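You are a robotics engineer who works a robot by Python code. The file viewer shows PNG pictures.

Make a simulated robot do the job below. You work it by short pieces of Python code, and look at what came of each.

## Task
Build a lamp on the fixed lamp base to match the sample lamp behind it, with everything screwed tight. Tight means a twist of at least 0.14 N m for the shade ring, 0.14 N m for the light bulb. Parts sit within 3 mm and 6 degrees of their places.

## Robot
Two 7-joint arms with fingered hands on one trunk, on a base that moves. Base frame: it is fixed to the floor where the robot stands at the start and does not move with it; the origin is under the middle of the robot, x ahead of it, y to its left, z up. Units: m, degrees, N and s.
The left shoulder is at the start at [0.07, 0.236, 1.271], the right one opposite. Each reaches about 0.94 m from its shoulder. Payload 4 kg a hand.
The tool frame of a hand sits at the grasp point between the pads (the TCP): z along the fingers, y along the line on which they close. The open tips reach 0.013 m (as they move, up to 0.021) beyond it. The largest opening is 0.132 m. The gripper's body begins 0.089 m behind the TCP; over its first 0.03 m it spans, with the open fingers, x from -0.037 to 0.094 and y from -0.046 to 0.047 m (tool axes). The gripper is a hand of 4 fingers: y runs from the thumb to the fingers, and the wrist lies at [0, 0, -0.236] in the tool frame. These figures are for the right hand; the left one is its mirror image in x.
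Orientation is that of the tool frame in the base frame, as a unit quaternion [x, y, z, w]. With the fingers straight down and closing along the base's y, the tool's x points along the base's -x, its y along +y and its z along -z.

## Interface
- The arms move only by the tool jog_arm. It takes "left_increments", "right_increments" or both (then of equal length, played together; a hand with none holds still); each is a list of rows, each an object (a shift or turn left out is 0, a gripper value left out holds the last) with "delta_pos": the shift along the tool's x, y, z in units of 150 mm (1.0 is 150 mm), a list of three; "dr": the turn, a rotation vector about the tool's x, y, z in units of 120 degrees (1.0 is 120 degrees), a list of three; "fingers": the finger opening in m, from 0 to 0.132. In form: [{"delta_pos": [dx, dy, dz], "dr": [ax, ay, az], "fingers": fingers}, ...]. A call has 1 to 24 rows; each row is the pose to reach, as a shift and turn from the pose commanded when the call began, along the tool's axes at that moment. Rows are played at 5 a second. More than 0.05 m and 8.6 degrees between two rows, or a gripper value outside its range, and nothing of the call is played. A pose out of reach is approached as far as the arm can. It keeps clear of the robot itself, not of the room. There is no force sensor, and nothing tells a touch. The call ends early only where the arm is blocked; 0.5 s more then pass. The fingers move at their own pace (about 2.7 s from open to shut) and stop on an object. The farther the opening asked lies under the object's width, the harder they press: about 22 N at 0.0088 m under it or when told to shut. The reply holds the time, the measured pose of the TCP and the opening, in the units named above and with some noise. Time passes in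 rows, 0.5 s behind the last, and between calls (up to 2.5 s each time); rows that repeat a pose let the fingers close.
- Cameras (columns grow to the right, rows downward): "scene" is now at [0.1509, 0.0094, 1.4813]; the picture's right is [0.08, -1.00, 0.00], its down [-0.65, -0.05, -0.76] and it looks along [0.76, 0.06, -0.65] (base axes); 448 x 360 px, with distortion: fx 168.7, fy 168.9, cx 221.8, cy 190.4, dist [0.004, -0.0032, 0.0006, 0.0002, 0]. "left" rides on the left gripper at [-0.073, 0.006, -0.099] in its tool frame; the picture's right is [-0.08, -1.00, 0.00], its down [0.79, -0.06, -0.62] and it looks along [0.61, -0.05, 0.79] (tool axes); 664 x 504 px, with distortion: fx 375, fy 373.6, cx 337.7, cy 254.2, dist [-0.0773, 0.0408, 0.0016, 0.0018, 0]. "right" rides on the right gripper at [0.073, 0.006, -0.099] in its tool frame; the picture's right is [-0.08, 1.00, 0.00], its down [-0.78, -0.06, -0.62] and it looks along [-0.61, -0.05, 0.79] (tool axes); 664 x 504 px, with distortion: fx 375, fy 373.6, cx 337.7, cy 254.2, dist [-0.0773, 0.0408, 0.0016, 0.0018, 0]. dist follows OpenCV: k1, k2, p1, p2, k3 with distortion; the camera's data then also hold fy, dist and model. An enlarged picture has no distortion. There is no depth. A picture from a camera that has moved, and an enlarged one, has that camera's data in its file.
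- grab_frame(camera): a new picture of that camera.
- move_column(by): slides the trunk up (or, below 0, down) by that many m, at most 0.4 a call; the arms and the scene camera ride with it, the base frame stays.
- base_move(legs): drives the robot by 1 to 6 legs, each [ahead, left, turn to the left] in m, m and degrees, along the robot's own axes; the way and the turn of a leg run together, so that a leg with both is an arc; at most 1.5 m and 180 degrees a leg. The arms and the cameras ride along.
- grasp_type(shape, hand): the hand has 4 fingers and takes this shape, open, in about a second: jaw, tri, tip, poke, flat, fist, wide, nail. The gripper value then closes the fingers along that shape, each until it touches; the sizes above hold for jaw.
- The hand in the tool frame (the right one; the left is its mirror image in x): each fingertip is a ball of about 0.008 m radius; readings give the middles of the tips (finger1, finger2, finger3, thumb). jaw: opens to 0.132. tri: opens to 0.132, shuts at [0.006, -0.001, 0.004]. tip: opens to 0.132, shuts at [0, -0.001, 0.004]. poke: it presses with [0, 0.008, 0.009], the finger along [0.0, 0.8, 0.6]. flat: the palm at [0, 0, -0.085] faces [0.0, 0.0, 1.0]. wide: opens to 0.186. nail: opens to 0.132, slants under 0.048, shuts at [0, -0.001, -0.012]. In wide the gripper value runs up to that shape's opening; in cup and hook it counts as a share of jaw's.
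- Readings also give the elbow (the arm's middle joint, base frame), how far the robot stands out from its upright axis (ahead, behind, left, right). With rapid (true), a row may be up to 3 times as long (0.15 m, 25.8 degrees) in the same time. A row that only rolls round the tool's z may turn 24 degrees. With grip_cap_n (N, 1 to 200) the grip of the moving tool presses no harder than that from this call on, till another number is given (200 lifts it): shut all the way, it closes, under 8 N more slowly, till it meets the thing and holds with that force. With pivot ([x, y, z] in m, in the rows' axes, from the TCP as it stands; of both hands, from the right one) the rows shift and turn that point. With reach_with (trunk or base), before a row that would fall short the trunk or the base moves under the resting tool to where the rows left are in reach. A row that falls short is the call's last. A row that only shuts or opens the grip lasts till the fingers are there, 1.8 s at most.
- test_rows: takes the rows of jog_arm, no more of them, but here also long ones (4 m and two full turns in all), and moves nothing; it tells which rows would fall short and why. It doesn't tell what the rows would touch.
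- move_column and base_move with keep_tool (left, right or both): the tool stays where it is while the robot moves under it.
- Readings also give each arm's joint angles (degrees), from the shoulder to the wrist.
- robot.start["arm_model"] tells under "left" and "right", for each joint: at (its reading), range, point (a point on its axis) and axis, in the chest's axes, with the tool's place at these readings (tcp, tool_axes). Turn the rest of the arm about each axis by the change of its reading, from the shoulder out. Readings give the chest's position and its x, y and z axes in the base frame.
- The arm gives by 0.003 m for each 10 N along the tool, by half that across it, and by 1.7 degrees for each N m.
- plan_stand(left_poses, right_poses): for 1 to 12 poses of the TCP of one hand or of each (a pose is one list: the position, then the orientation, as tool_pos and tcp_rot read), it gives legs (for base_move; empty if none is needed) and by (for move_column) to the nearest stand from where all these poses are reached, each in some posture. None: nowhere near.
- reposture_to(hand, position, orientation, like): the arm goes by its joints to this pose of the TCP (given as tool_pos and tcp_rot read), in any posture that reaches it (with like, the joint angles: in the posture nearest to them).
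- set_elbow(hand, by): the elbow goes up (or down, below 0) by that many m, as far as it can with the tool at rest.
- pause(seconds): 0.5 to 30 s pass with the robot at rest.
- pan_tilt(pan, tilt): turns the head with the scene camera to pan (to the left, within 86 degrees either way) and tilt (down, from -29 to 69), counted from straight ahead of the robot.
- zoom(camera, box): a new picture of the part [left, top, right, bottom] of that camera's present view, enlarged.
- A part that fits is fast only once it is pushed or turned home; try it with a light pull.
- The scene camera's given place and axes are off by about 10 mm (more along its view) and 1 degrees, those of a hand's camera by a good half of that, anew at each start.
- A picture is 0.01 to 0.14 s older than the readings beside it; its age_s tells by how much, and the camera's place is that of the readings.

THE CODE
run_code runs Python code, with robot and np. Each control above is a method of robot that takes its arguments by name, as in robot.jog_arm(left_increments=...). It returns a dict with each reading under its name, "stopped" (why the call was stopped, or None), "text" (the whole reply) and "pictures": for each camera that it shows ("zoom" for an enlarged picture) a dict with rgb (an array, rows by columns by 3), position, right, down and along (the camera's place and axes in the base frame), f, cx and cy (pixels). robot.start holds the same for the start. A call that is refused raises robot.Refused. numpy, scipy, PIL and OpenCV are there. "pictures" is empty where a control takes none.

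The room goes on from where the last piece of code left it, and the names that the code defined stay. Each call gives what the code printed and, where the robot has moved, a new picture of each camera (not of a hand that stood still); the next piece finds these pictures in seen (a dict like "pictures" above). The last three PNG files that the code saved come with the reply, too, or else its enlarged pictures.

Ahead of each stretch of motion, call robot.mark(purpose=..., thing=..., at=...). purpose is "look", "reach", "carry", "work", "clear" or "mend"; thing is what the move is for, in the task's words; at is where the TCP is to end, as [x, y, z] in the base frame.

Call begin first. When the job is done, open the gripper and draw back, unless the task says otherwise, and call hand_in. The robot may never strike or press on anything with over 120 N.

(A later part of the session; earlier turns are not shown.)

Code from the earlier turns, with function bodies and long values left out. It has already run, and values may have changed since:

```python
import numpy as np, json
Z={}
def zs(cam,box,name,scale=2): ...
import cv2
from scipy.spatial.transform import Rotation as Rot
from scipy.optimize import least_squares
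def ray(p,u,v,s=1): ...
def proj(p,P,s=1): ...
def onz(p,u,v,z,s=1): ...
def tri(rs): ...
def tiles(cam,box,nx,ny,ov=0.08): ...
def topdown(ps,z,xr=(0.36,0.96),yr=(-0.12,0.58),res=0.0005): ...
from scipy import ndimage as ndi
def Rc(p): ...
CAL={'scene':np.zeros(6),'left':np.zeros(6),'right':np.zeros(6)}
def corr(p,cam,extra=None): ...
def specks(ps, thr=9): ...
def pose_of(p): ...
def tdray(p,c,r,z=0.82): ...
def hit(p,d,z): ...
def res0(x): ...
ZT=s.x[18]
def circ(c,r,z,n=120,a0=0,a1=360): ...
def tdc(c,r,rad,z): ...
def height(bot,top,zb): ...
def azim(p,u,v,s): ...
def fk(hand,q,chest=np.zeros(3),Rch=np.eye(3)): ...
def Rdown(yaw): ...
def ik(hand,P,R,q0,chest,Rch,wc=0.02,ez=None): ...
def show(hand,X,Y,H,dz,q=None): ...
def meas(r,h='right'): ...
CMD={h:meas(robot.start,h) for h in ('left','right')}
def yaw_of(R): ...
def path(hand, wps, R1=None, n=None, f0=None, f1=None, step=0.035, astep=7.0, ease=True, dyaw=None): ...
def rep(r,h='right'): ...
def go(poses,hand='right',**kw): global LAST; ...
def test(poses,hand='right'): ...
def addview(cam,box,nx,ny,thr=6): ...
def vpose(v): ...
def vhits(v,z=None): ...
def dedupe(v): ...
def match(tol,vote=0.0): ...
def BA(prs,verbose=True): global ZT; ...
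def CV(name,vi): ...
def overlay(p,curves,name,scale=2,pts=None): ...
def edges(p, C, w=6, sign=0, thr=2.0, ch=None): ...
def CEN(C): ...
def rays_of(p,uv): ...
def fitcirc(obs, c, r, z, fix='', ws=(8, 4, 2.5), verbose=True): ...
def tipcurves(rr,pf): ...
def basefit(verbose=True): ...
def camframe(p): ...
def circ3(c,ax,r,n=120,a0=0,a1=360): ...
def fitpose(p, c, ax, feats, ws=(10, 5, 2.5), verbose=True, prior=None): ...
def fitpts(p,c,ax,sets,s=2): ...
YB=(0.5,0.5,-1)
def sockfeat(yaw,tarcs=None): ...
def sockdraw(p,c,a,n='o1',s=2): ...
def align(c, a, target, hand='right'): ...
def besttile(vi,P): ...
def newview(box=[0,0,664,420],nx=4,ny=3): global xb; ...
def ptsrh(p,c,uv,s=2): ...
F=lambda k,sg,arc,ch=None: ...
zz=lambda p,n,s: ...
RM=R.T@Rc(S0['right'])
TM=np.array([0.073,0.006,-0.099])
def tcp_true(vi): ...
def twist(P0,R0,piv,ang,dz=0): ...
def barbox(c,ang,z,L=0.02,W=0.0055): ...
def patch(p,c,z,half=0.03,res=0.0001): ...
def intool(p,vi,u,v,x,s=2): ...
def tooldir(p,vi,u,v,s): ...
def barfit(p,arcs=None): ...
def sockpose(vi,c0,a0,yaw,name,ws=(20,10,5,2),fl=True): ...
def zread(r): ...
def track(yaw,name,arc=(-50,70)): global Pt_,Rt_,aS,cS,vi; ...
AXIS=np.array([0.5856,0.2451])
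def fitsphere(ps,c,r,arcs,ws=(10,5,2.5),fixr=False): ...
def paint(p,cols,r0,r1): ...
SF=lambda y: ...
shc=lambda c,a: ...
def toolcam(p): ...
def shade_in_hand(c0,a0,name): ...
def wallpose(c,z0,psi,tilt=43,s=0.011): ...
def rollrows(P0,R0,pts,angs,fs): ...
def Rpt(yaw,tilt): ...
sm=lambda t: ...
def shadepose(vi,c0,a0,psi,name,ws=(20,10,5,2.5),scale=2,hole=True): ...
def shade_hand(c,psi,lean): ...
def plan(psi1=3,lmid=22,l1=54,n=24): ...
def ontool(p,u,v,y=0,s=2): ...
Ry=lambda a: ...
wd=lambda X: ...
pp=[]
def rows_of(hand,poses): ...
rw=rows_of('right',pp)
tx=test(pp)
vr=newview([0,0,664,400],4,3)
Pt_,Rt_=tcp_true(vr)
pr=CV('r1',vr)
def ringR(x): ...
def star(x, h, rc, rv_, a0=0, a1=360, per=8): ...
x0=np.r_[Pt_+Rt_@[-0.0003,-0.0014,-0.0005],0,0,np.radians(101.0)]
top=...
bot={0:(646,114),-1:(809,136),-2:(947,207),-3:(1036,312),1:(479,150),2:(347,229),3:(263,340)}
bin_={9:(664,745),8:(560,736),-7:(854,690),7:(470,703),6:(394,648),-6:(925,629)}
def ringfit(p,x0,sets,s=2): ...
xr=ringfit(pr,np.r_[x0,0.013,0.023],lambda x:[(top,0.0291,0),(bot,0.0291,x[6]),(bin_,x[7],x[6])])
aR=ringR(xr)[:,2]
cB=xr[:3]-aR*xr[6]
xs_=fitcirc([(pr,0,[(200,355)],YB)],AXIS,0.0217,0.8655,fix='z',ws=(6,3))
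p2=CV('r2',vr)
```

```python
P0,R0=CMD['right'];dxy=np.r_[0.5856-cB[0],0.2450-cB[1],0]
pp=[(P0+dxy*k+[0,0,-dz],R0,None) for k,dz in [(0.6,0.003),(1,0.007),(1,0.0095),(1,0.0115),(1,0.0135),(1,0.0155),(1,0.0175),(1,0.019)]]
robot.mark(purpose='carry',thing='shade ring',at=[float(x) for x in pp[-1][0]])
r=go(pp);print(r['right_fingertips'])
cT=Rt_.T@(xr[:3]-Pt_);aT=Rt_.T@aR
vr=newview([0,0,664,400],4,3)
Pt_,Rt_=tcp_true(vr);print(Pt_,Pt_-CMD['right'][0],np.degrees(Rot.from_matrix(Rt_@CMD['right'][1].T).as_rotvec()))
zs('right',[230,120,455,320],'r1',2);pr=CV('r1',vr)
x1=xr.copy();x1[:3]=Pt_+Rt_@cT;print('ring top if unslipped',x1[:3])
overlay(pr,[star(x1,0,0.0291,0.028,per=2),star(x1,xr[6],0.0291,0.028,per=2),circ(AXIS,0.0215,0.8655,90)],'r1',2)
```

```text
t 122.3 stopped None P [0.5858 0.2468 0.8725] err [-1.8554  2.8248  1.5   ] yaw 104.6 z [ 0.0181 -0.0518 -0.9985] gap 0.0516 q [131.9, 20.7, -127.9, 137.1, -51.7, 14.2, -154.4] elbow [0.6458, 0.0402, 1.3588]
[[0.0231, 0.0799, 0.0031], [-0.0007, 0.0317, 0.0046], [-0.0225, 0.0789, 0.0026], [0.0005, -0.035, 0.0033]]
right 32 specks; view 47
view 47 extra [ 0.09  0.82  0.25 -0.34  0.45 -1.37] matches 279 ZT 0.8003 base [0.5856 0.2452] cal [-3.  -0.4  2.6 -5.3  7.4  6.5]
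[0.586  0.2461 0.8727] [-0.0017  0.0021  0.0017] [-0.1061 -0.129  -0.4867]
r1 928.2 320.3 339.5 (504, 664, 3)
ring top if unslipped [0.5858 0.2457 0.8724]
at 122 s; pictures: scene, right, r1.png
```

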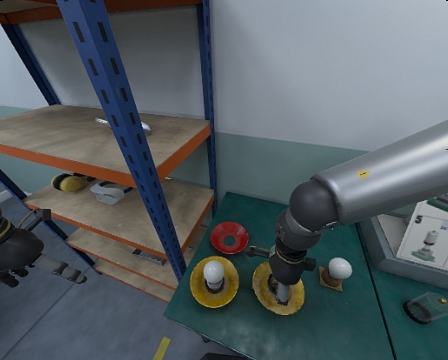

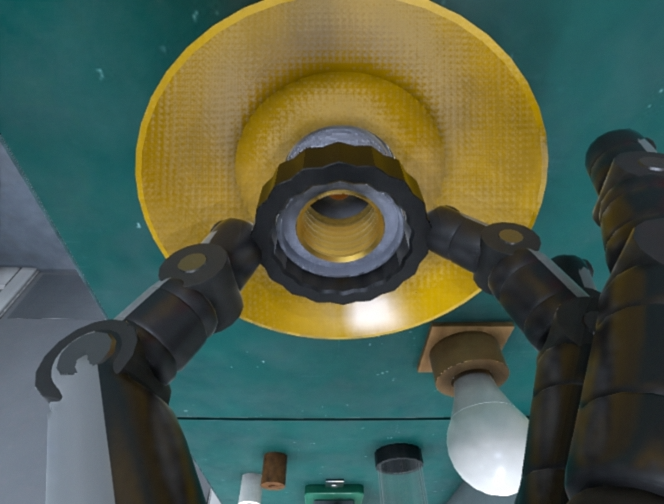

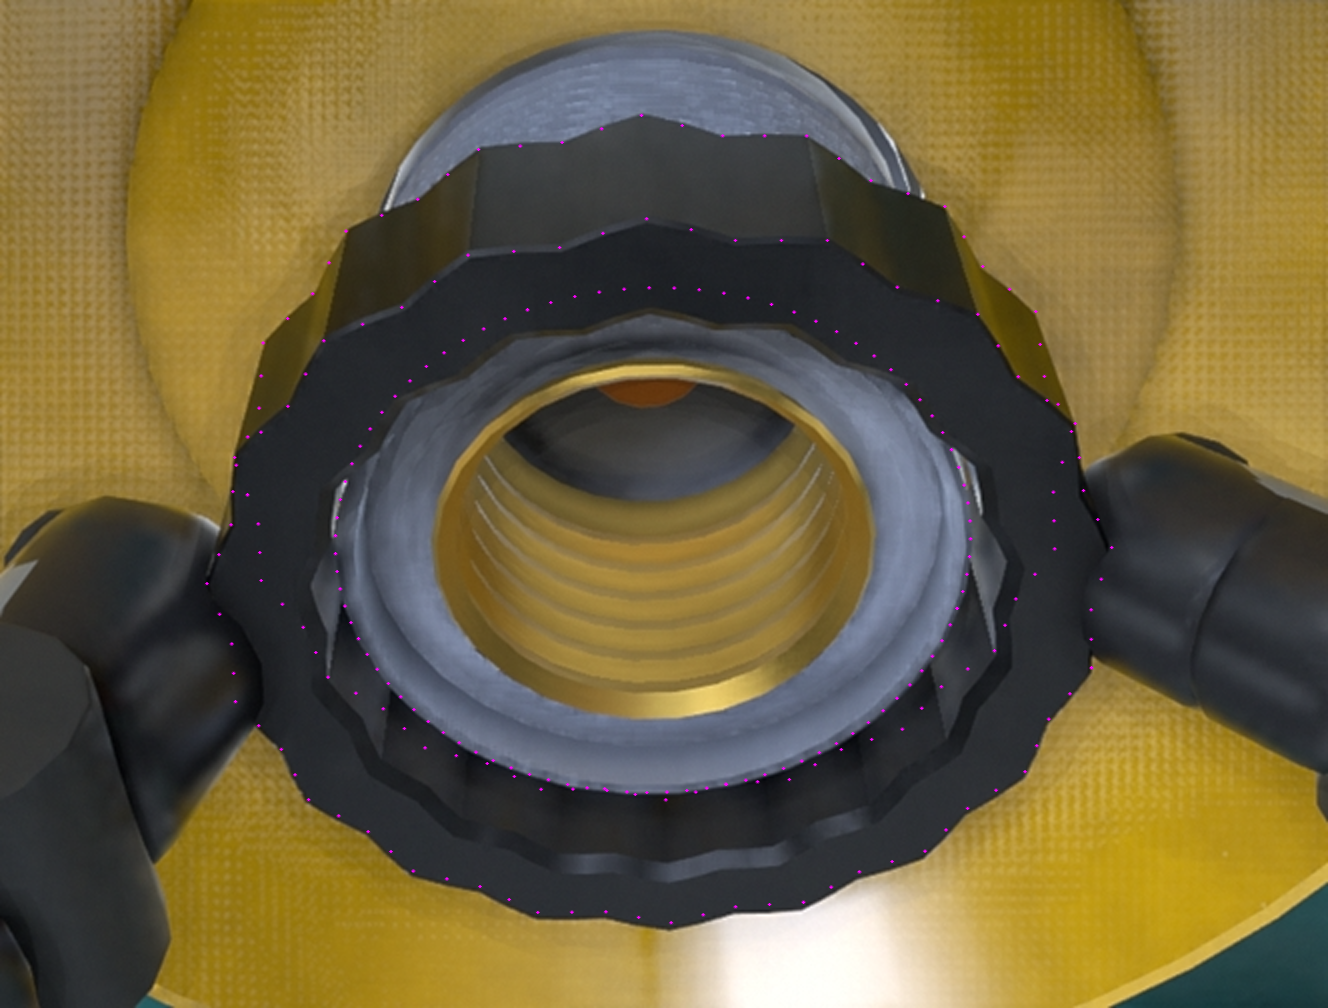

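```python
HR=0.0131
def starfit(p,x,ws=(8,4,2.5),verbose=True):
    x=np.array(x[:6],float);g=ndi.gaussian_filter(p['rgb'].astype(np.float32)[...,:2].mean(2),0.7)
    ca=np.degrees(np.arctan2(*(p['position']-x[:3])[1::-1]))
    def model(x):
        A=[];B=[];R=ringR(x)
        for j in range(36):
            az=(np.degrees(x0_[5])+10*j+5-ca+180)%360-180
            if abs(az)<62: h=HR
            elif abs(az)>118: h=0.0002
            else: continue
            v0=(0.0291 if j%2==0 else 0.028)*np.array([np.cos(np.radians(10*j)),np.sin(np.radians(10*j))]);v1=(0.028 if j%2==0 else 0.0291)*np.array([np.cos(np.radians(10*j+10)),np.sin(np.radians(10*j+10))])
            for w in (0.25,0.5,0.75):
                A.append(np.r_[v0*(1-w)+v1*w,-h]);B.append(np.r_[v0*(1-w-.05)+v1*(w+.05),-h])
        return proj(p,x[:3]+np.array(A)@R.T),proj(p,x[:3]+np.array(B)@R.T)
    x0_=x.copy()
    for w in ws:
        a,b=model(x);tn=b-a;nr=np.stack([tn[:,1],-tn[:,0]],1);nr/=np.linalg.norm(nr,axis=1,keepdims=True);nr*=np.sign(((a-proj(p,x[:3])[0])*nr).sum(1))[:,None]
        s=np.arange(-w,w+.01,.25);E=[];ok=[]
        for q_,n_ in zip(a,nr):
            L=q_+s[:,None]*n_;d_=np.gradient(ndi.map_coordinates(g,[L[:,1],L[:,0]],order=1));k=d_.argmax();E.append(L[k]);ok.append(d_[k]>0.8 and 0<k<len(s)-1)
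        E=np.array(E);ok=np.array(ok)
        def fn(y):
            a,b=model(y);tn=b-a;nr=np.stack([tn[:,1],-tn[:,0]],1);nr/=np.linalg.norm(nr,axis=1,keepdims=True);return ((E-a)*nr).sum(1)[ok]
        so=least_squares(fn,x,x_scale=[.001]*3+[.03]*3,loss='cauchy',f_scale=0.5);x=so.x
    if verbose: print('ring top',x[:3].round(4),'h %.4f'%(x[2]-ZT),'tilt',np.degrees(x[3:5]).round(2),'phase %.2f'%np.degrees(x[5]),'n',ok.sum(),'/',len(ok),'med %.2f'%np.median(np.abs(so.fun)))
    return x
x1=starfit(pr,x1);cT=Rt_.T@(x1[:3]-Pt_);RT_=Rt_.T@ringR(x1);print(cT)
def xfromR(c,R):
    a=R[:,2];w=np.cross([0,0,1.],a);n=np.linalg.norm(w);w=w/n*np.arcsin(n) if n>1e-9 else w
    Rz=Rot.from_rotvec(w).as_matrix().T@R;return np.r_[c,w[:2],np.arctan2(Rz[1,0],Rz[0,0])]
def ringlook(ws=(16,8,4,2.5),box=[0,0,664,400],guess=None):
    global vr,Pt_,Rt_,pr,x1,cT,RT_
    vr=newview(box,4,3);Pt_,Rt_=tcp_true(vr);print('tcp',Pt_.round(4),'off',((Pt_-CMD['right'][0])*1000).round(1),np.degrees(Rot.from_matrix(Rt_@CMD['right'][1].T).as_rotvec()).round(2))
    zs('right',[225,105,460,325],'r1',2);pr=CV('r1',vr)
    x1=starfit(pr,xfromR(Pt_+Rt_@cT,Rt_@RT_) if guess is None else guess,ws)
    c_=Rt_.T@(x1[:3]-Pt_);R_=Rt_.T@ringR(x1);print('in tool',(c_*1000).round(1),'slip',((c_-cT)*1000).round(1),np.degrees(Rot.from_matrix(R_@RT_.T).as_rotvec()).round(1));cT,RT_=c_,R_
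    overlay(pr,[star(x1,0,0.0291,0.028,per=2),star(x1,HR,0.0291,0.028,per=2),circ(AXIS,0.0215,0.8655,90)],'r1',2)
P0,R0=CMD['right']
pp=[(P0+np.array([-0.0002,-0.0005,-0.004])*k,R0,None) for k in (0.5,1)]
robot.mark(purpose='carry',thing='shade ring',at=[float(x) for x in pp[-1][0]])
r=go(pp);ringlook()
```

```text
ring top [0.5857 0.2461 0.8729] h 0.0727 tilt [-1.65 -0.32] phase 101.97 n 72 / 72 med 0.19
[ 0.0001 -0.0003 -0.0002]
t 123.0 stopped None P [0.5856 0.2454 0.8693] err [-1.8554  1.9248  2.3   ] yaw 104.6 z [ 0.0181 -0.0518 -0.9985] gap 0.0516 q [131.3, 20.6, -128.1, 137.2, -51.6, 13.5, -154.3] elbow [0.6525, 0.0412, 1.3567]
right 28 specks; view 48
view 48 extra [-0.1  -0.03 -0.16 -0.37 -0.87 -0.01] matches 246 ZT 0.8003 base [0.5857 0.2452] cal [-3.  -0.4  2.6 -5.3  7.3  6.6]
tcp [0.5854 0.2454 0.8685] off [-2.1  1.9  1.5] [-0.13 -0.09 -0.49]
r1 842.0 321.5 343.3 (504, 664, 3)
ring top [0.5851 0.2454 0.8688] h 0.0685 tilt [-0.7   0.01] phase 101.98 n 72 / 72 med 0.23
in tool [ 0.  -0.3 -0.3] slip [-0.   0.  -0.1] [ 0.  1. -0.]
at 123 s; pictures: scene, right, r1.png
```

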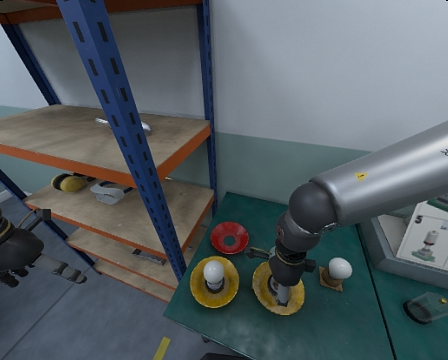

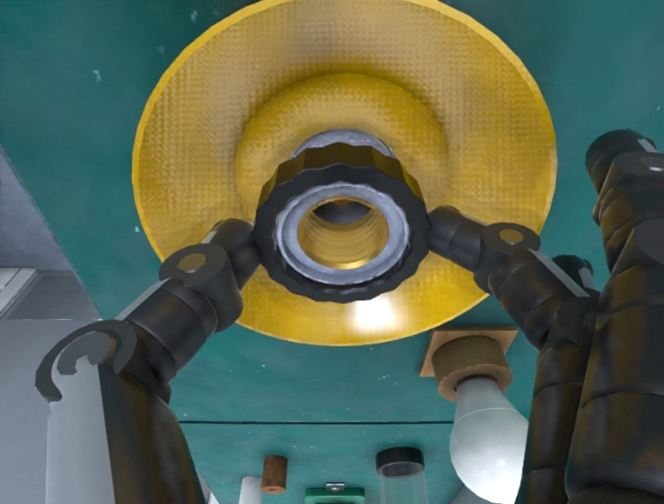

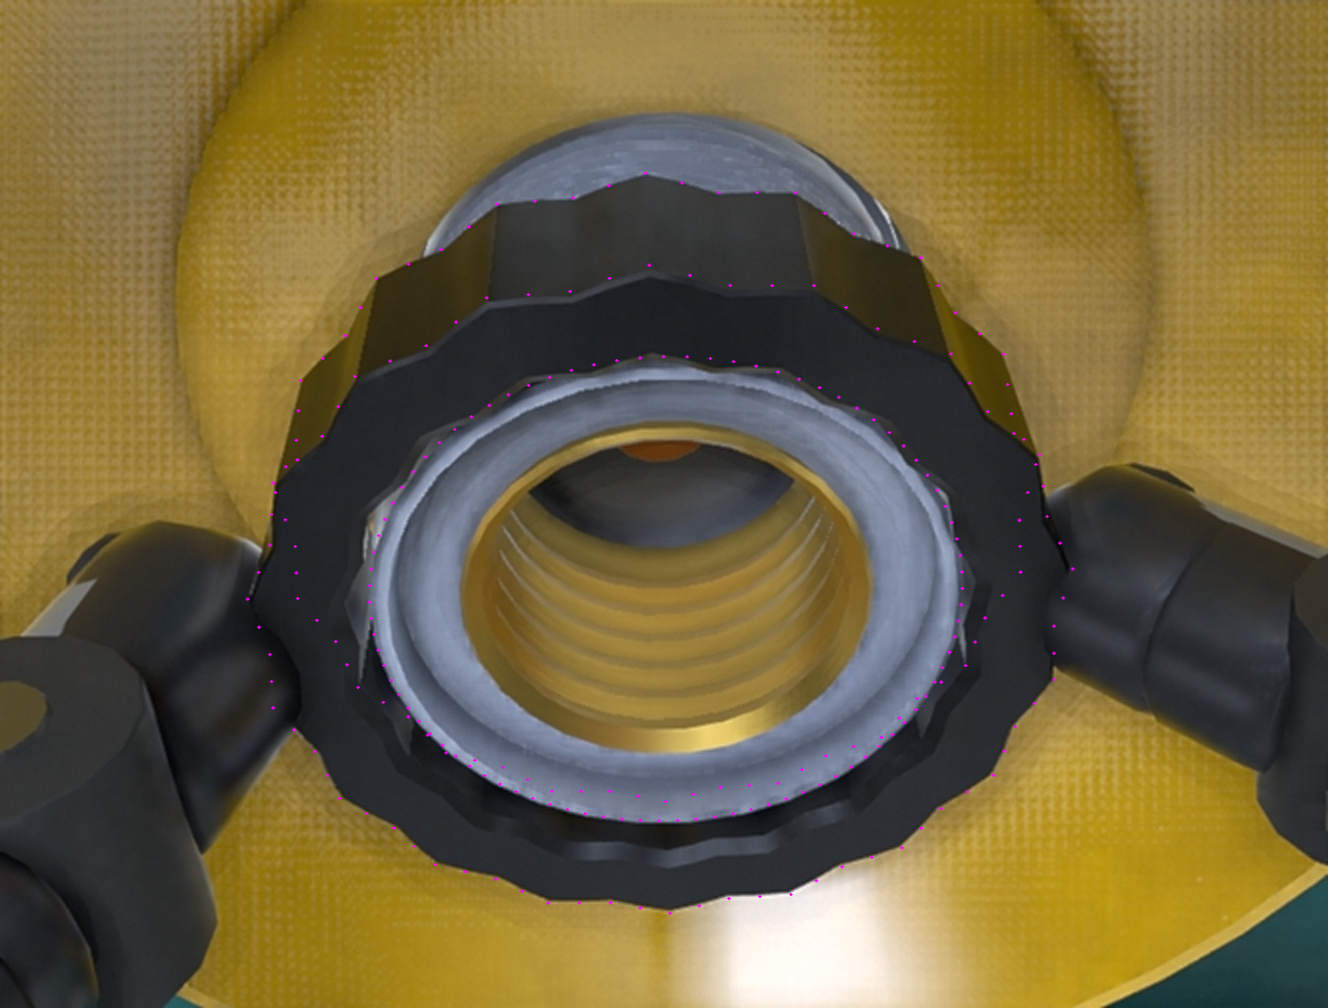

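```python
P0,R0=CMD['right']
pp=[(P0+np.array([0.0003,-0.0001,-0.007])*k,R0,None) for k in (0.35,0.7,1)]
robot.mark(purpose='carry',thing='shade ring',at=[float(x) for x in pp[-1][0]])
r=go(pp);print(r['right_fingertips']);ringlook()
```

```text
t 124.1 stopped None P [0.5857 0.2459 0.8605] err [-2.0554  2.5248  0.5   ] yaw 104.6 z [ 0.0181 -0.0518 -0.9985] gap 0.0516 q [130.2, 20.1, -128.6, 136.8, -51.5, 12.2, -154.4] elbow [0.6539, 0.0467, 1.3501]
[[0.0231, 0.0799, 0.0031], [-0.0007, 0.0317, 0.0046], [-0.0225, 0.0789, 0.0026], [0.0005, -0.035, 0.0033]]
right 24 specks; view 49
view 49 extra [-0.61  1.02  0.   -1.22 -1.31 -1.29] matches 212 ZT 0.8002 base [0.5857 0.2452] cal [-3.1 -0.4  2.7 -5.4  7.3  6.6]
tcp [0.5858 0.246  0.8611] off [-2.   2.6  1.1] [-0.14 -0.11 -0.5 ]
r1 842.0 321.5 343.3 (504, 664, 3)
ring top [0.5855 0.2459 0.8615] h 0.0612 tilt [-0.39  0.11] phase 101.93 n 69 / 72 med 0.24
in tool [-0.  -0.3 -0.4] slip [-0.1 -0.  -0. ] [0.  0.3 0. ]
at 124 s; pictures: scene, right, r1.png
```

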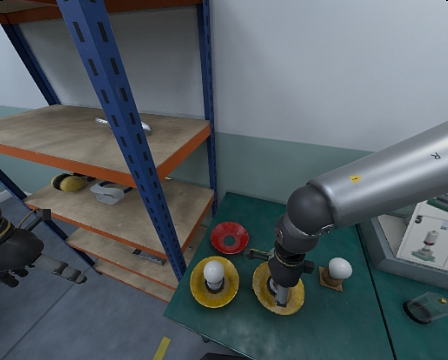

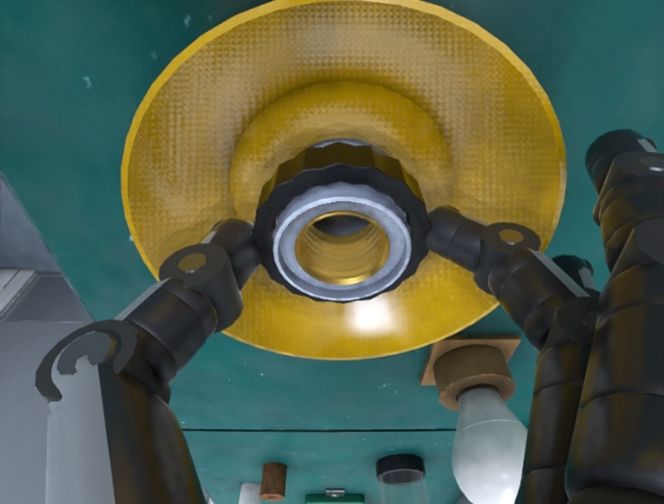

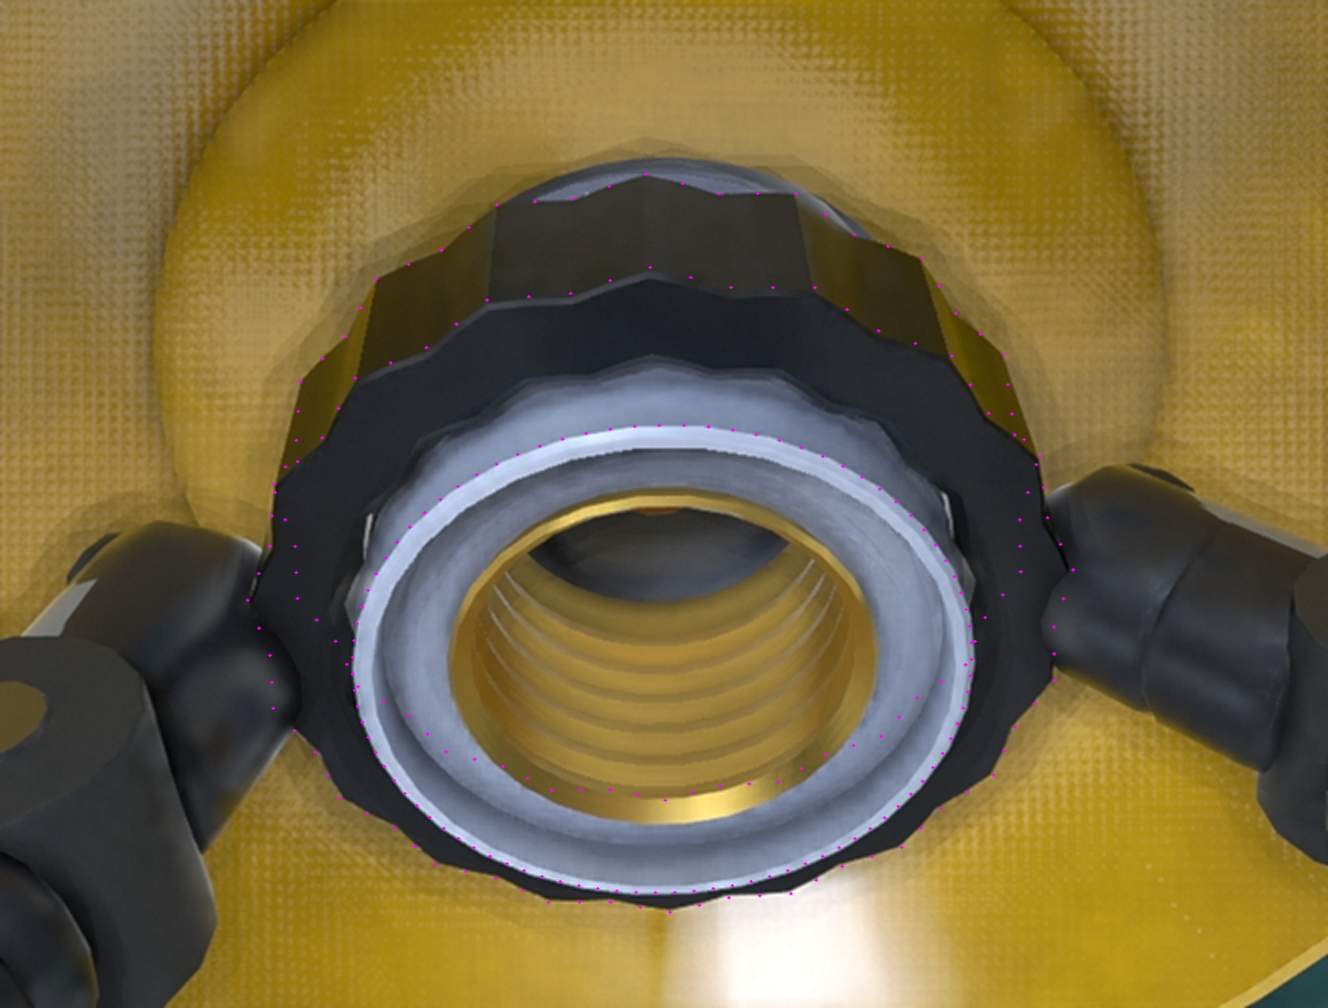

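```python
ref=Z['r1']['rgb'].copy()
def shift_in_hand(ref,im,box=(150,70,520,190)):
    a=ref[box[1]:box[3],box[0]:box[2]].astype(np.float32);m=lambda z:np.clip(z[...,0]*0.5+z[...,1]*0.5,0,80)
    res=cv2.matchTemplate(m(im.astype(np.float32)),m(a),cv2.TM_SQDIFF);k=np.unravel_index(res.argmin(),res.shape);return k[1]-box[0],k[0]-box[1]
def tcplook(box=[0,0,664,400]):
    global vr,Pt_,Rt_,pr
    vr=newview(box,4,3);Pt_,Rt_=tcp_true(vr);print('tcp',Pt_.round(4),'off',((Pt_-CMD['right'][0])*1000).round(1),np.degrees(Rot.from_matrix(Rt_@CMD['right'][1].T).as_rotvec()).round(2))
    zs('right',[225,105,460,325],'r1',2);pr=CV('r1',vr)
    x=xfromR(Pt_+Rt_@cT,Rt_@RT_);print('ring top if unslipped',x[:3].round(4),'shift px',shift_in_hand(ref,Z['r1']['rgb']))
    overlay(pr,[star(x,0,0.0291,0.028,per=2),star(x,HR,0.0291,0.028,per=2),circ(AXIS,0.0215,0.8655,90)],'r1',2)
P0,R0=CMD['right']
pp=[(P0+np.array([0.0,-0.0005,-0.007])*k,R0,None) for k in (0.35,0.7,1)]
robot.mark(purpose='carry',thing='shade ring',at=[float(x) for x in pp[-1][0]])
r=go(pp);print(r['right_fingertips']);tcplook()
```

```text
t 125.0 stopped None P [0.586  0.2445 0.8531] err [-1.7554  1.6248  0.1   ] yaw 104.6 z [ 0.0181 -0.0518 -0.9985] gap 0.0516 q [129.0, 19.9, -129.2, 136.7, -51.3, 10.9, -154.6] elbow [0.655, 0.0487, 1.3446]
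[[0.0231, 0.0799, 0.0031], [-0.0007, 0.0317, 0.0046], [-0.0225, 0.0789, 0.0026], [0.0005, -0.035, 0.0033]]
right 26 specks; view 50
view 50 extra [ 0.67 -0.09  0.93 -0.32 -1.12 -0.49] matches 190 ZT 0.8003 base [0.5857 0.2453] cal [-3.  -0.3  2.7 -5.4  7.3  6.4]
tcp [0.5858 0.2452 0.8531] off [-2.   2.3  0.1] [-0.17 -0.08 -0.46]
r1 842.0 321.5 343.3 (504, 664, 3)
ring top if unslipped [0.5855 0.2451 0.8535] shift px (np.int64(0), np.int64(-1))
at 125 s; pictures: scene, right, r1.png
```

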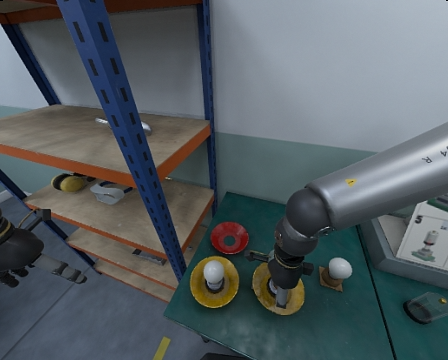

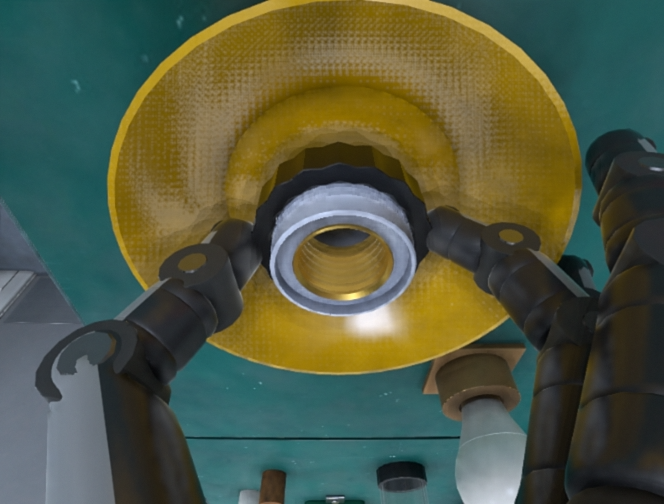

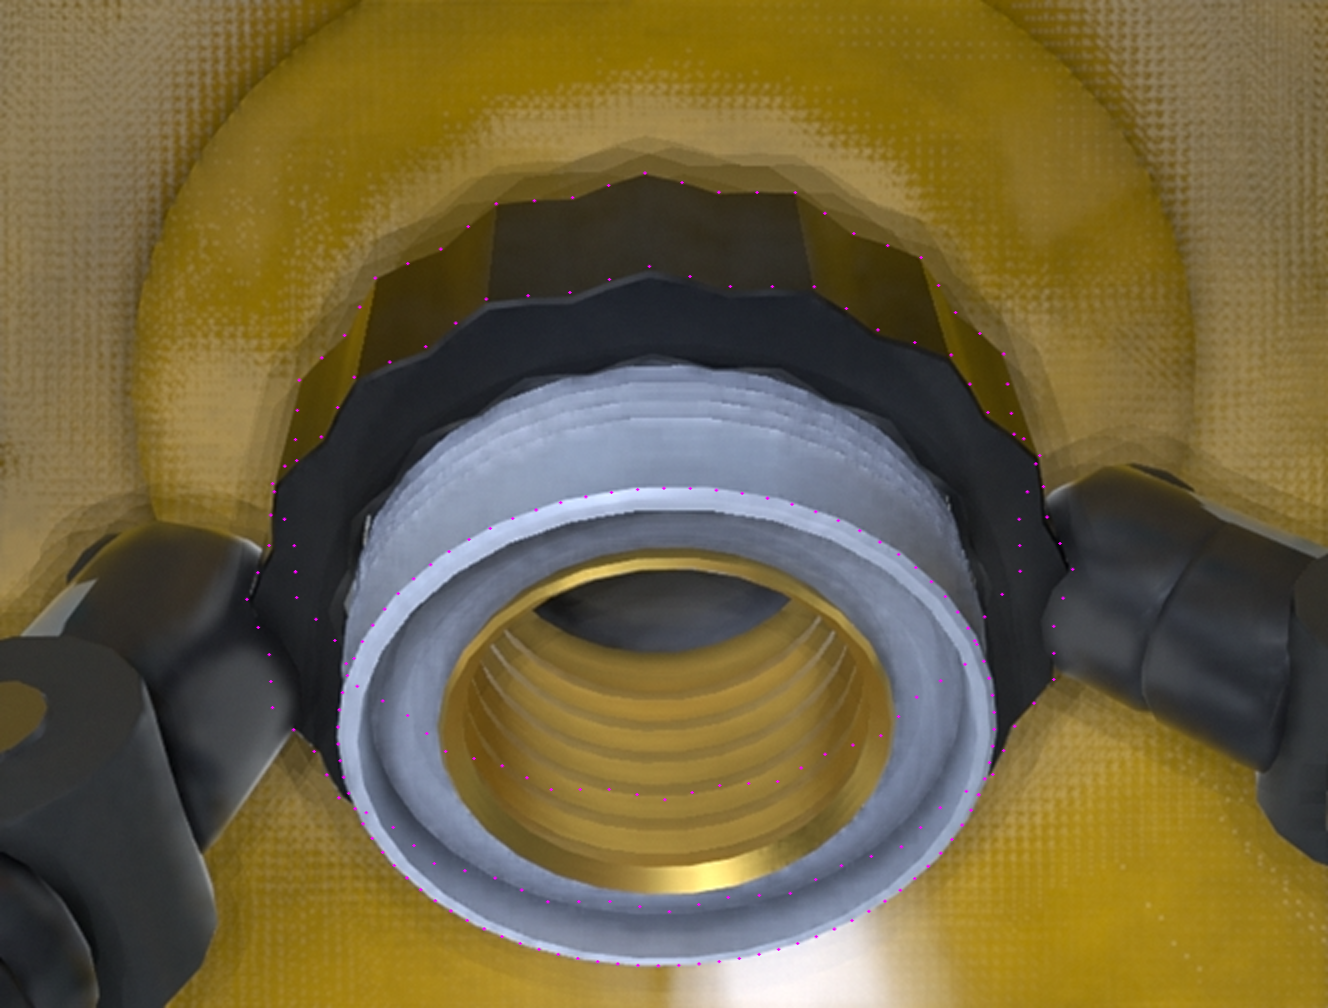

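```python
P0,R0=CMD['right']
pp=[(P0+np.array([0.0,0,-0.004])*k,R0,None) for k in (0.5,1)]
robot.mark(purpose='carry',thing='shade ring',at=[float(x) for x in pp[-1][0]])
r=go(pp);print(r['right_fingertips']);tcplook()
```

```text
t 125.6 stopped None P [0.5859 0.2461 0.8514] err [-1.8554  3.2248  2.4   ] yaw 104.6 z [ 0.0181 -0.0518 -0.9985] gap 0.0516 q [128.7, 19.7, -129.3, 136.5, -51.3, 10.5, -154.6] elbow [0.6586, 0.0529, 1.3432]
[[0.0231, 0.0799, 0.0031], [-0.0003, 0.0332, 0.0047], [-0.0225, 0.0789, 0.0026], [0.0005, -0.035, 0.0033]]
right 23 specks; view 51
view 51 extra [ 0.37  0.27 -0.86 -0.4   0.71  0.11] matches 184 ZT 0.8003 base [0.5857 0.2453] cal [-3.  -0.3  2.6 -5.4  7.3  6.5]
tcp [0.5857 0.2456 0.8508] off [-2.1  2.7  1.8] [-0.2  -0.12 -0.46]
r1 842.0 321.5 343.3 (504, 664, 3)
ring top if unslipped [0.5854 0.2455 0.8512] shift px (np.int64(1), np.int64(2))
at 126 s; pictures: scene, r1.png
```

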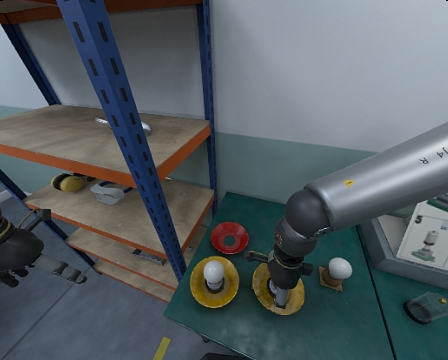

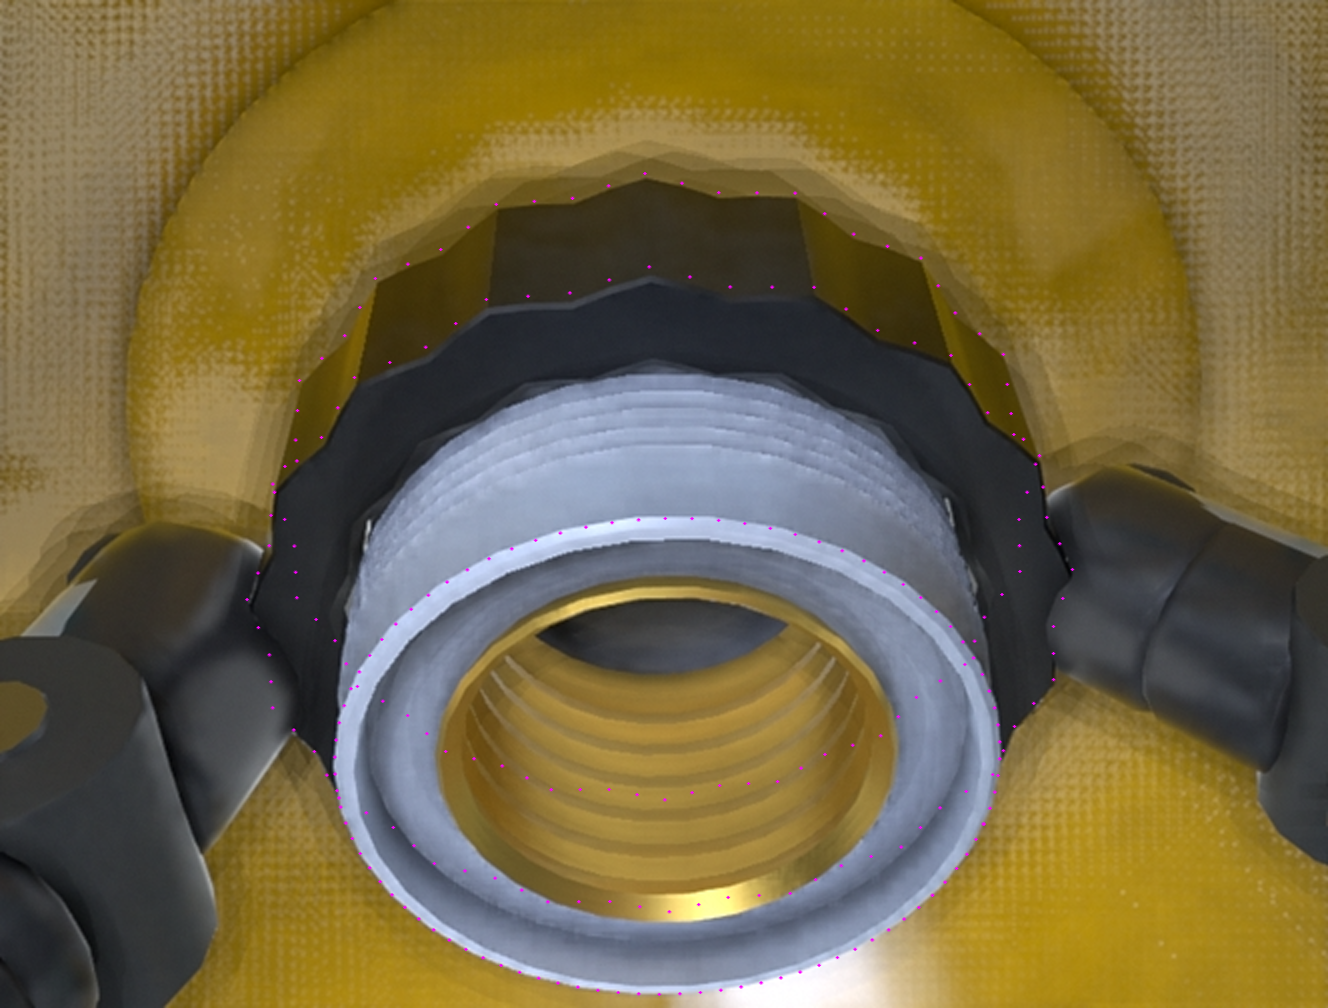

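```python
zs('right',[500,60,664,360],'r2',1);Tq=toolcam(Z['r2']);F_=Rdown(180)
P0,R0=CMD['right'];piv=np.r_[AXIS,0]-np.r_[(Pt_-P0)[:2],0]
print(P0,piv)
n=10;pp=[]
for k in np.arange(1,n+1)/n:
    s_=0.6*k+0.4*sm(k);P,R=twist(P0,R0,piv,-160*s_,-0.0010*s_);pp.append((P,R,None))
tx=test(pp);print(tx)
if tx.startswith('every'):
    robot.mark(purpose='work',thing='shade ring',at=[float(x) for x in pp[-1][0]])
    r=go(pp,rapid=True);print(r['right_fingertips']);tcplook()
```

```text
r2 606.9 92.8 327.6 (504, 664, 3)
[0.5878 0.2429 0.849 ] [0.5877 0.2424 0.    ]
every row is in reach
right fingertips at the last pose, as now bent (base frame): [[0.534, 0.18, 0.845], [0.559, 0.226, 0.844], [0.508, 0.218, 0.847], [0.616, 0.265, 0.847]]
t 127.9 stopped None P [0.5848 0.2451 0.8503] err [-2.9449  3.2305  2.3   ] yaw -54.8 z [-0.0306  0.0451 -0.9985] gap 0.0516 q [120.3, 31.5, -121.3, 137.8, -58.6, 7.0, -0.8] elbow [0.6865, -0.0056, 1.2913]
[[0.0231, 0.0799, 0.0031], [-0.0003, 0.0332, 0.0047], [-0.0225, 0.0789, 0.0026], [0.0005, -0.035, 0.0033]]
right 26 specks; view 52
view 52 extra [-0.44  1.05  0.19 -0.3   0.76 -2.4 ] matches 46 ZT 0.8002 base [0.5857 0.2452] cal [-3.  -0.3  2.7 -5.4  7.3  6.4]
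tcp [0.5858 0.2451 0.8496] off [-1.9  3.2  1.6] [0.2  0.01 0.07]
r1 842.0 321.5 343.3 (504, 664, 3)
ring top if unslipped [0.5861 0.2453 0.85  ] shift px (np.int64(2), np.int64(0))
at 128 s; pictures: scene, right, r2.png, r1.png
```

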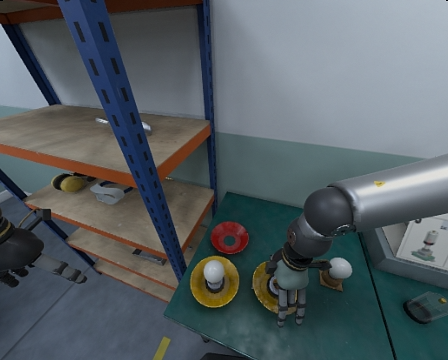

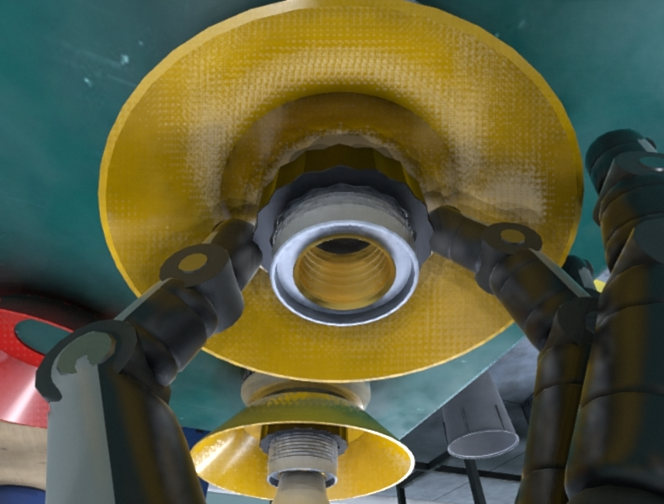

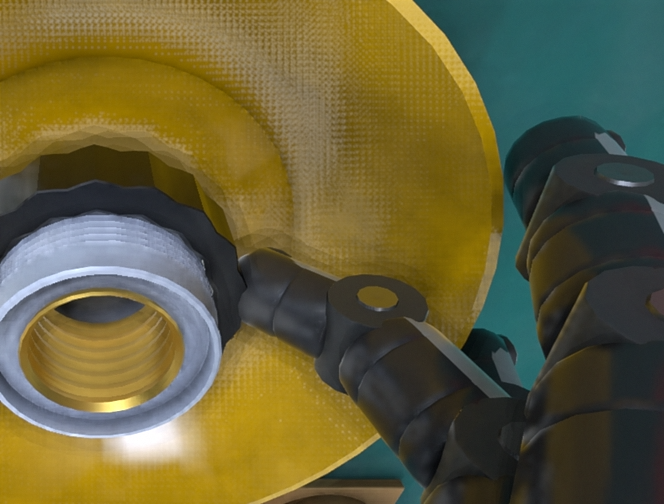

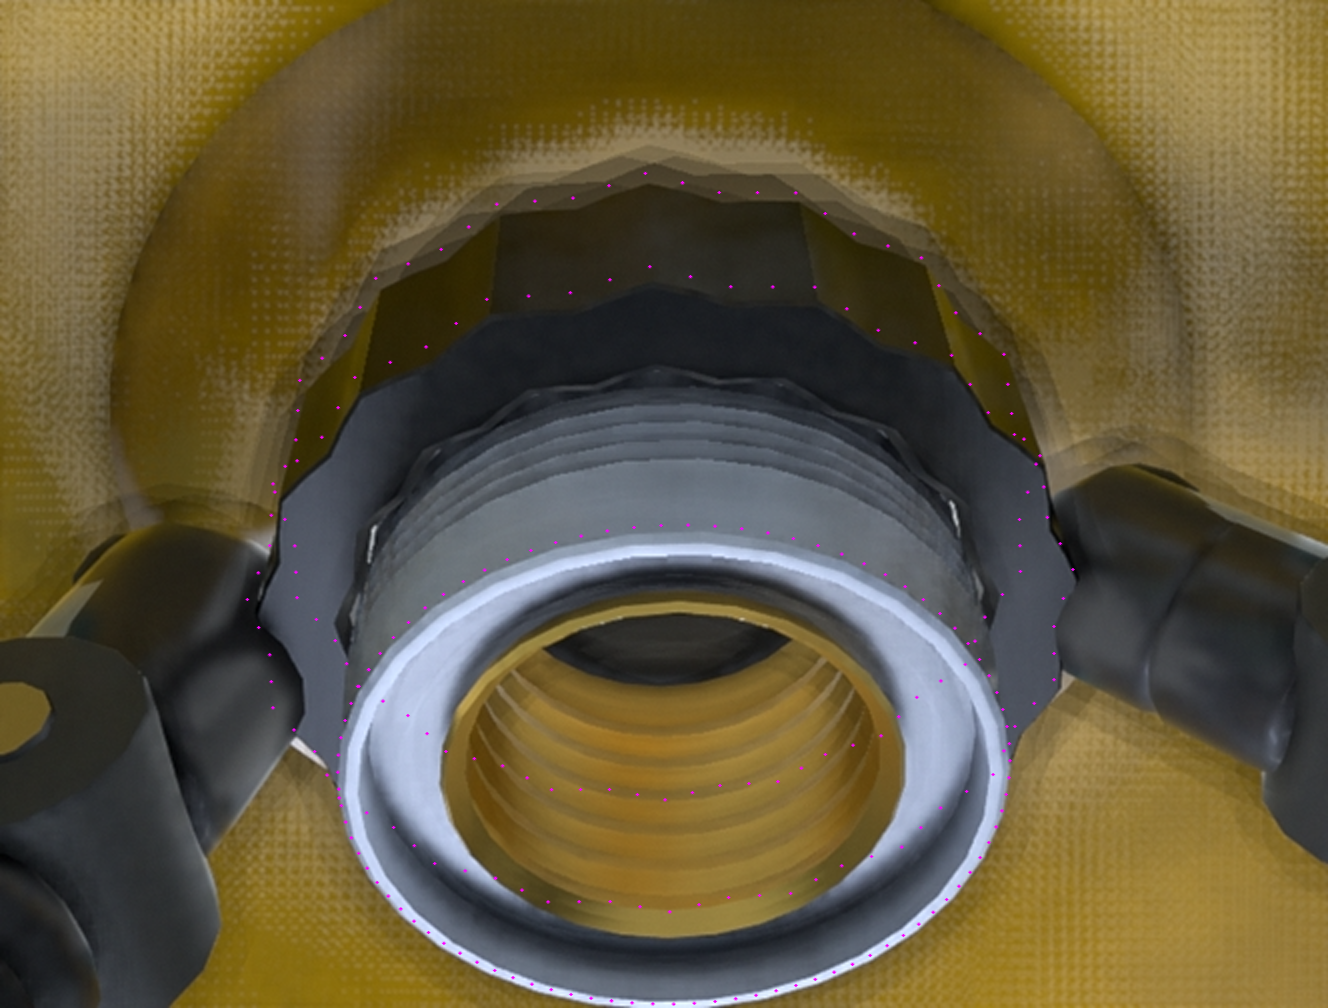

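```python
def tpt(Tq,u,w,xp,s=1):
    o,d=ray(Tq,u,w,s);o=F_.T@o;d=F_.T@d;return o+d*(xp-o[0])/d[0]
for nm,uv,xp in [('idle dip',(625,175),0.033),('idle pip',(668,305),0.034),('idle dip edge',(552,178),0.033),('idle tip',(560,150),0.023),('mid dip',(377,298),0.010),('mid dip edge',(427,305),0.010),('mid pip',(525,440),0.011)]:
    X=tpt(Tq,*uv,xp);print(nm,X.round(4),'r %.4f'%np.hypot(*X[:2]))
def sockfit(p,verbose=True):
    x=fitcirc([(p,0,[(0,359)])],AXIS,0.0215,0.8655,fix='r',ws=(7,4,2),verbose=False);dl=np.array([AXIS[0]-x[0],AXIS[1]-x[1],0.8655-x[3]])
    q_=dict(p);q_['position']=p['position']+dl
    if verbose: print('camera shift by socket',(dl*1000).round(2))
    return q_,dl
def ringh(p,z0,ph0,span=60,verbose=True):
    # concentric upright ring: height and phase from its near bottom outline
    g=ndi.gaussian_filter(p['rgb'].astype(np.float32)[...,:2].mean(2),0.7);ca=np.degrees(np.arctan2(*(p['position'][:2]-AXIS)[::-1]));best=None
    def score(z,ph):
        X=star(np.r_[AXIS,z,0,0,np.radians(ph)],HR,0.0291,0.028,per=6);az=(np.degrees(np.arctan2(X[:,1]-AXIS[1],X[:,0]-AXIS[0]))-ca+180)%360-180;X=X[abs(az)<span]
        a=proj(p,X);c=proj(p,np.r_[AXIS,z])[0];n_=a-c;n_/=np.linalg.norm(n_,axis=1,keepdims=True)
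        m=lambda L:ndi.map_coordinates(g,[L[:,1],L[:,0]],order=1)
        return (np.log(m(a+n_*1.2)+10)-np.log(m(a-n_*1.2)+10)).mean()
    G=[(score(z,ph),z,ph) for z in np.arange(z0-0.003,z0+0.0031,0.0003) for ph in np.arange(ph0-10,ph0+10,1.)]
    _,z,ph=max(G);G=[(score(z_,p_),z_,p_) for z_ in np.arange(z-0.0004,z+0.00041,0.00005) for p_ in np.arange(ph-1.2,ph+1.21,0.1)];sc,z,ph=max(G)
    if verbose: print('ring top %.4f (h %.4f) phase %.1f rel. to camera %.1f score %.2f'%(z,z-ZT,ph,ph-ca,sc))
    return z,ph
pq,dl=sockfit(pr);zr,ph=ringh(pq,0.85,-58)
overlay(pq,[star(np.r_[AXIS,zr,0,0,np.radians(ph)],h,0.0291,0.028,per=2) for h in (0,HR)]+[circ(AXIS,0.0215,0.8655,90)],'r1',2)
```

```text
idle dip [ 0.033   0.0706 -0.0228] r 0.0779
idle pip [ 0.034   0.0549 -0.0511] r 0.0646
idle dip edge [ 0.033   0.0617 -0.0221] r 0.0700
idle tip [0.023  0.0844 0.0075] r 0.0875
mid dip [ 0.01    0.0462 -0.0155] r 0.0473
mid dip edge [ 0.01    0.0531 -0.0183] r 0.0541
mid pip [ 0.011   0.052  -0.0475] r 0.0531
camera shift by socket [ 0.22 -0.39 -0.08]
ring top 0.8502 (h 0.0500) phase -56.8 rel. to camera 0.3 score 0.24
at 128 s; pictures: r1.png
```

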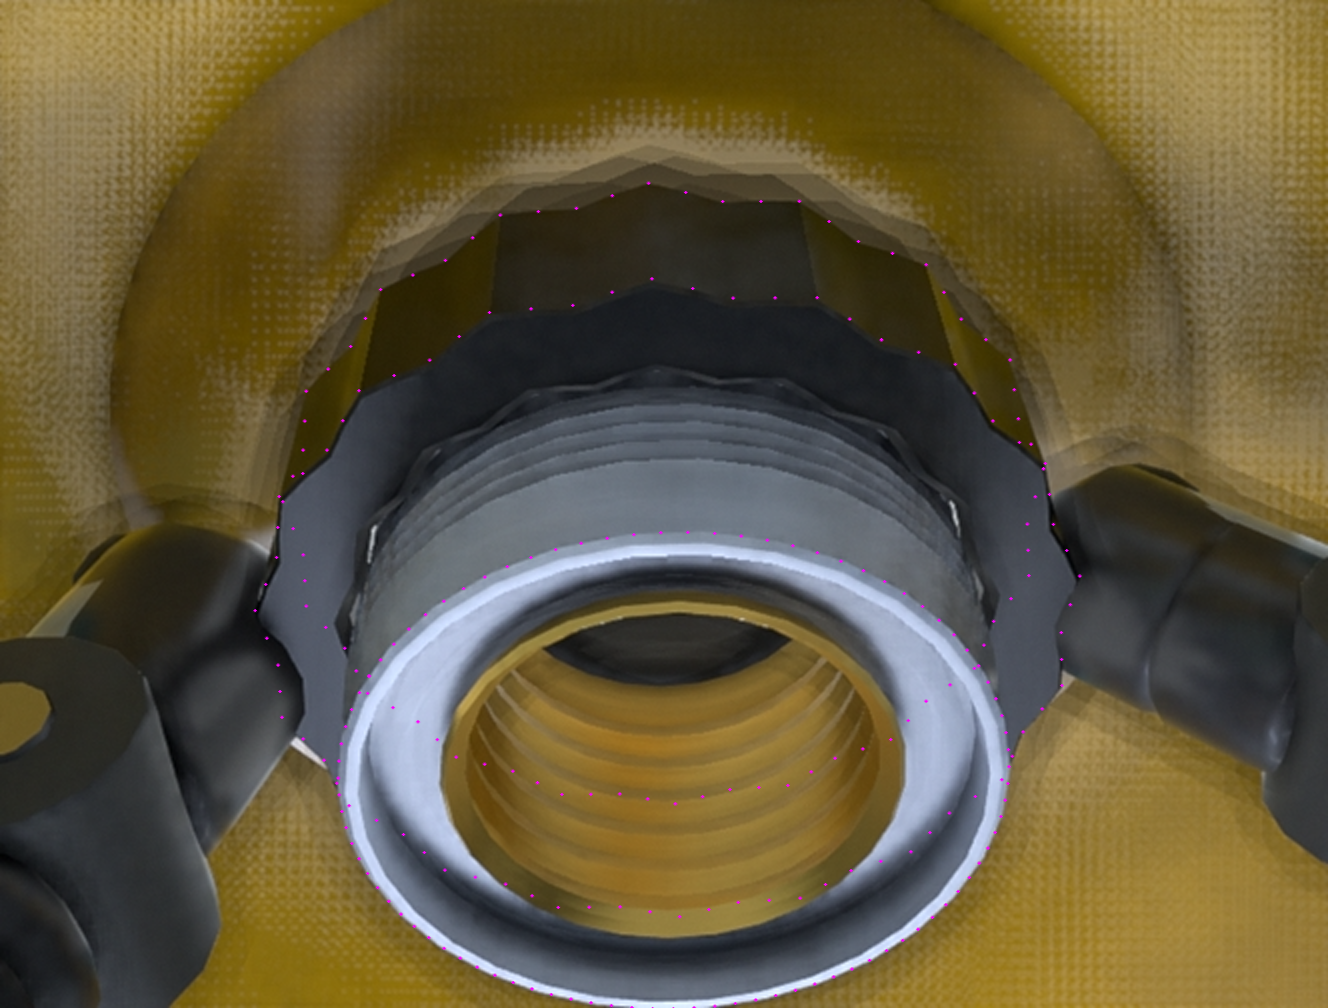

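```python
P0,R0=CMD['right']
n=10;pp=[]
for k in np.arange(1,n+1)/n:
    s_=0.6*k+0.4*sm(k);P,R=twist(P0,R0,piv,-160*s_,-0.0012*s_);pp.append((P,R,None))
tx=test(pp);print(tx)
def look2(z0,ph0):
    global pq,zr,ph,Pt_,Rt_
    zs('right',[205,105,480,345],'r1',2);p=corr(Z['r1'],'right',np.zeros(6))
    pq,dl=sockfit(p);zr,ph=ringh(pq,z0,ph0)
    Rn=Rc(pq)@Rot.from_rotvec(CAL['right'][3:]).as_matrix().T;Rt_=Rn@RM.T;Pt_=pq['position']-Rn@CAL['right'][:3]-Rt_@TM
    print('tcp',Pt_.round(4),'off',((Pt_-CMD['right'][0])*1000).round(1),'yaw %.2f'%np.degrees(np.arctan2(Rt_[1,0],Rt_[0,0])))
    overlay(pq,[star(np.r_[AXIS,zr,0,0,np.radians(ph)],h,0.0291,0.028,per=2) for h in (0,HR)]+[circ(AXIS,0.0215,0.8655,90)],'r1',2)
if tx.startswith('every'):
    robot.mark(purpose='work',thing='shade ring',at=[float(x) for x in pp[-1][0]])
    r=go(pp,rapid=True);print(r['right_fingertips']);look2(0.849,ph-160)
```

```text
every row is in reach
right fingertips at the last pose, as now bent (base frame): [[0.613, 0.324, 0.844], [0.605, 0.272, 0.843], [0.65, 0.297, 0.847], [0.565, 0.216, 0.845]]
t 130.3 stopped None P [0.5861 0.2464 0.8491] err [-1.3108  3.5819  2.3   ] yaw 145.1 z [ 0.046  -0.027  -0.9986] gap 0.0521 q [116.1, 26.6, -115.8, 137.4, -67.0, 5.2, 164.5] elbow [0.6928, 0.0266, 1.2815]
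[[0.0231, 0.0799, 0.0031], [-0.0003, 0.0332, 0.0047], [-0.0225, 0.0789, 0.0026], [0.0005, -0.035, 0.0033]]
r1 770.1 322.6 314.7 (504, 664, 3)
camera shift by socket [-1.51  0.43  1.96]
ring top 0.8459 (h 0.0457) phase -216.9 rel. to camera -359.1 score 0.16
tcp [0.584  0.2476 0.8502] off [-3.4  4.8  3.4] yaw 144.97
at 130 s; pictures: scene, right, r1.png
```

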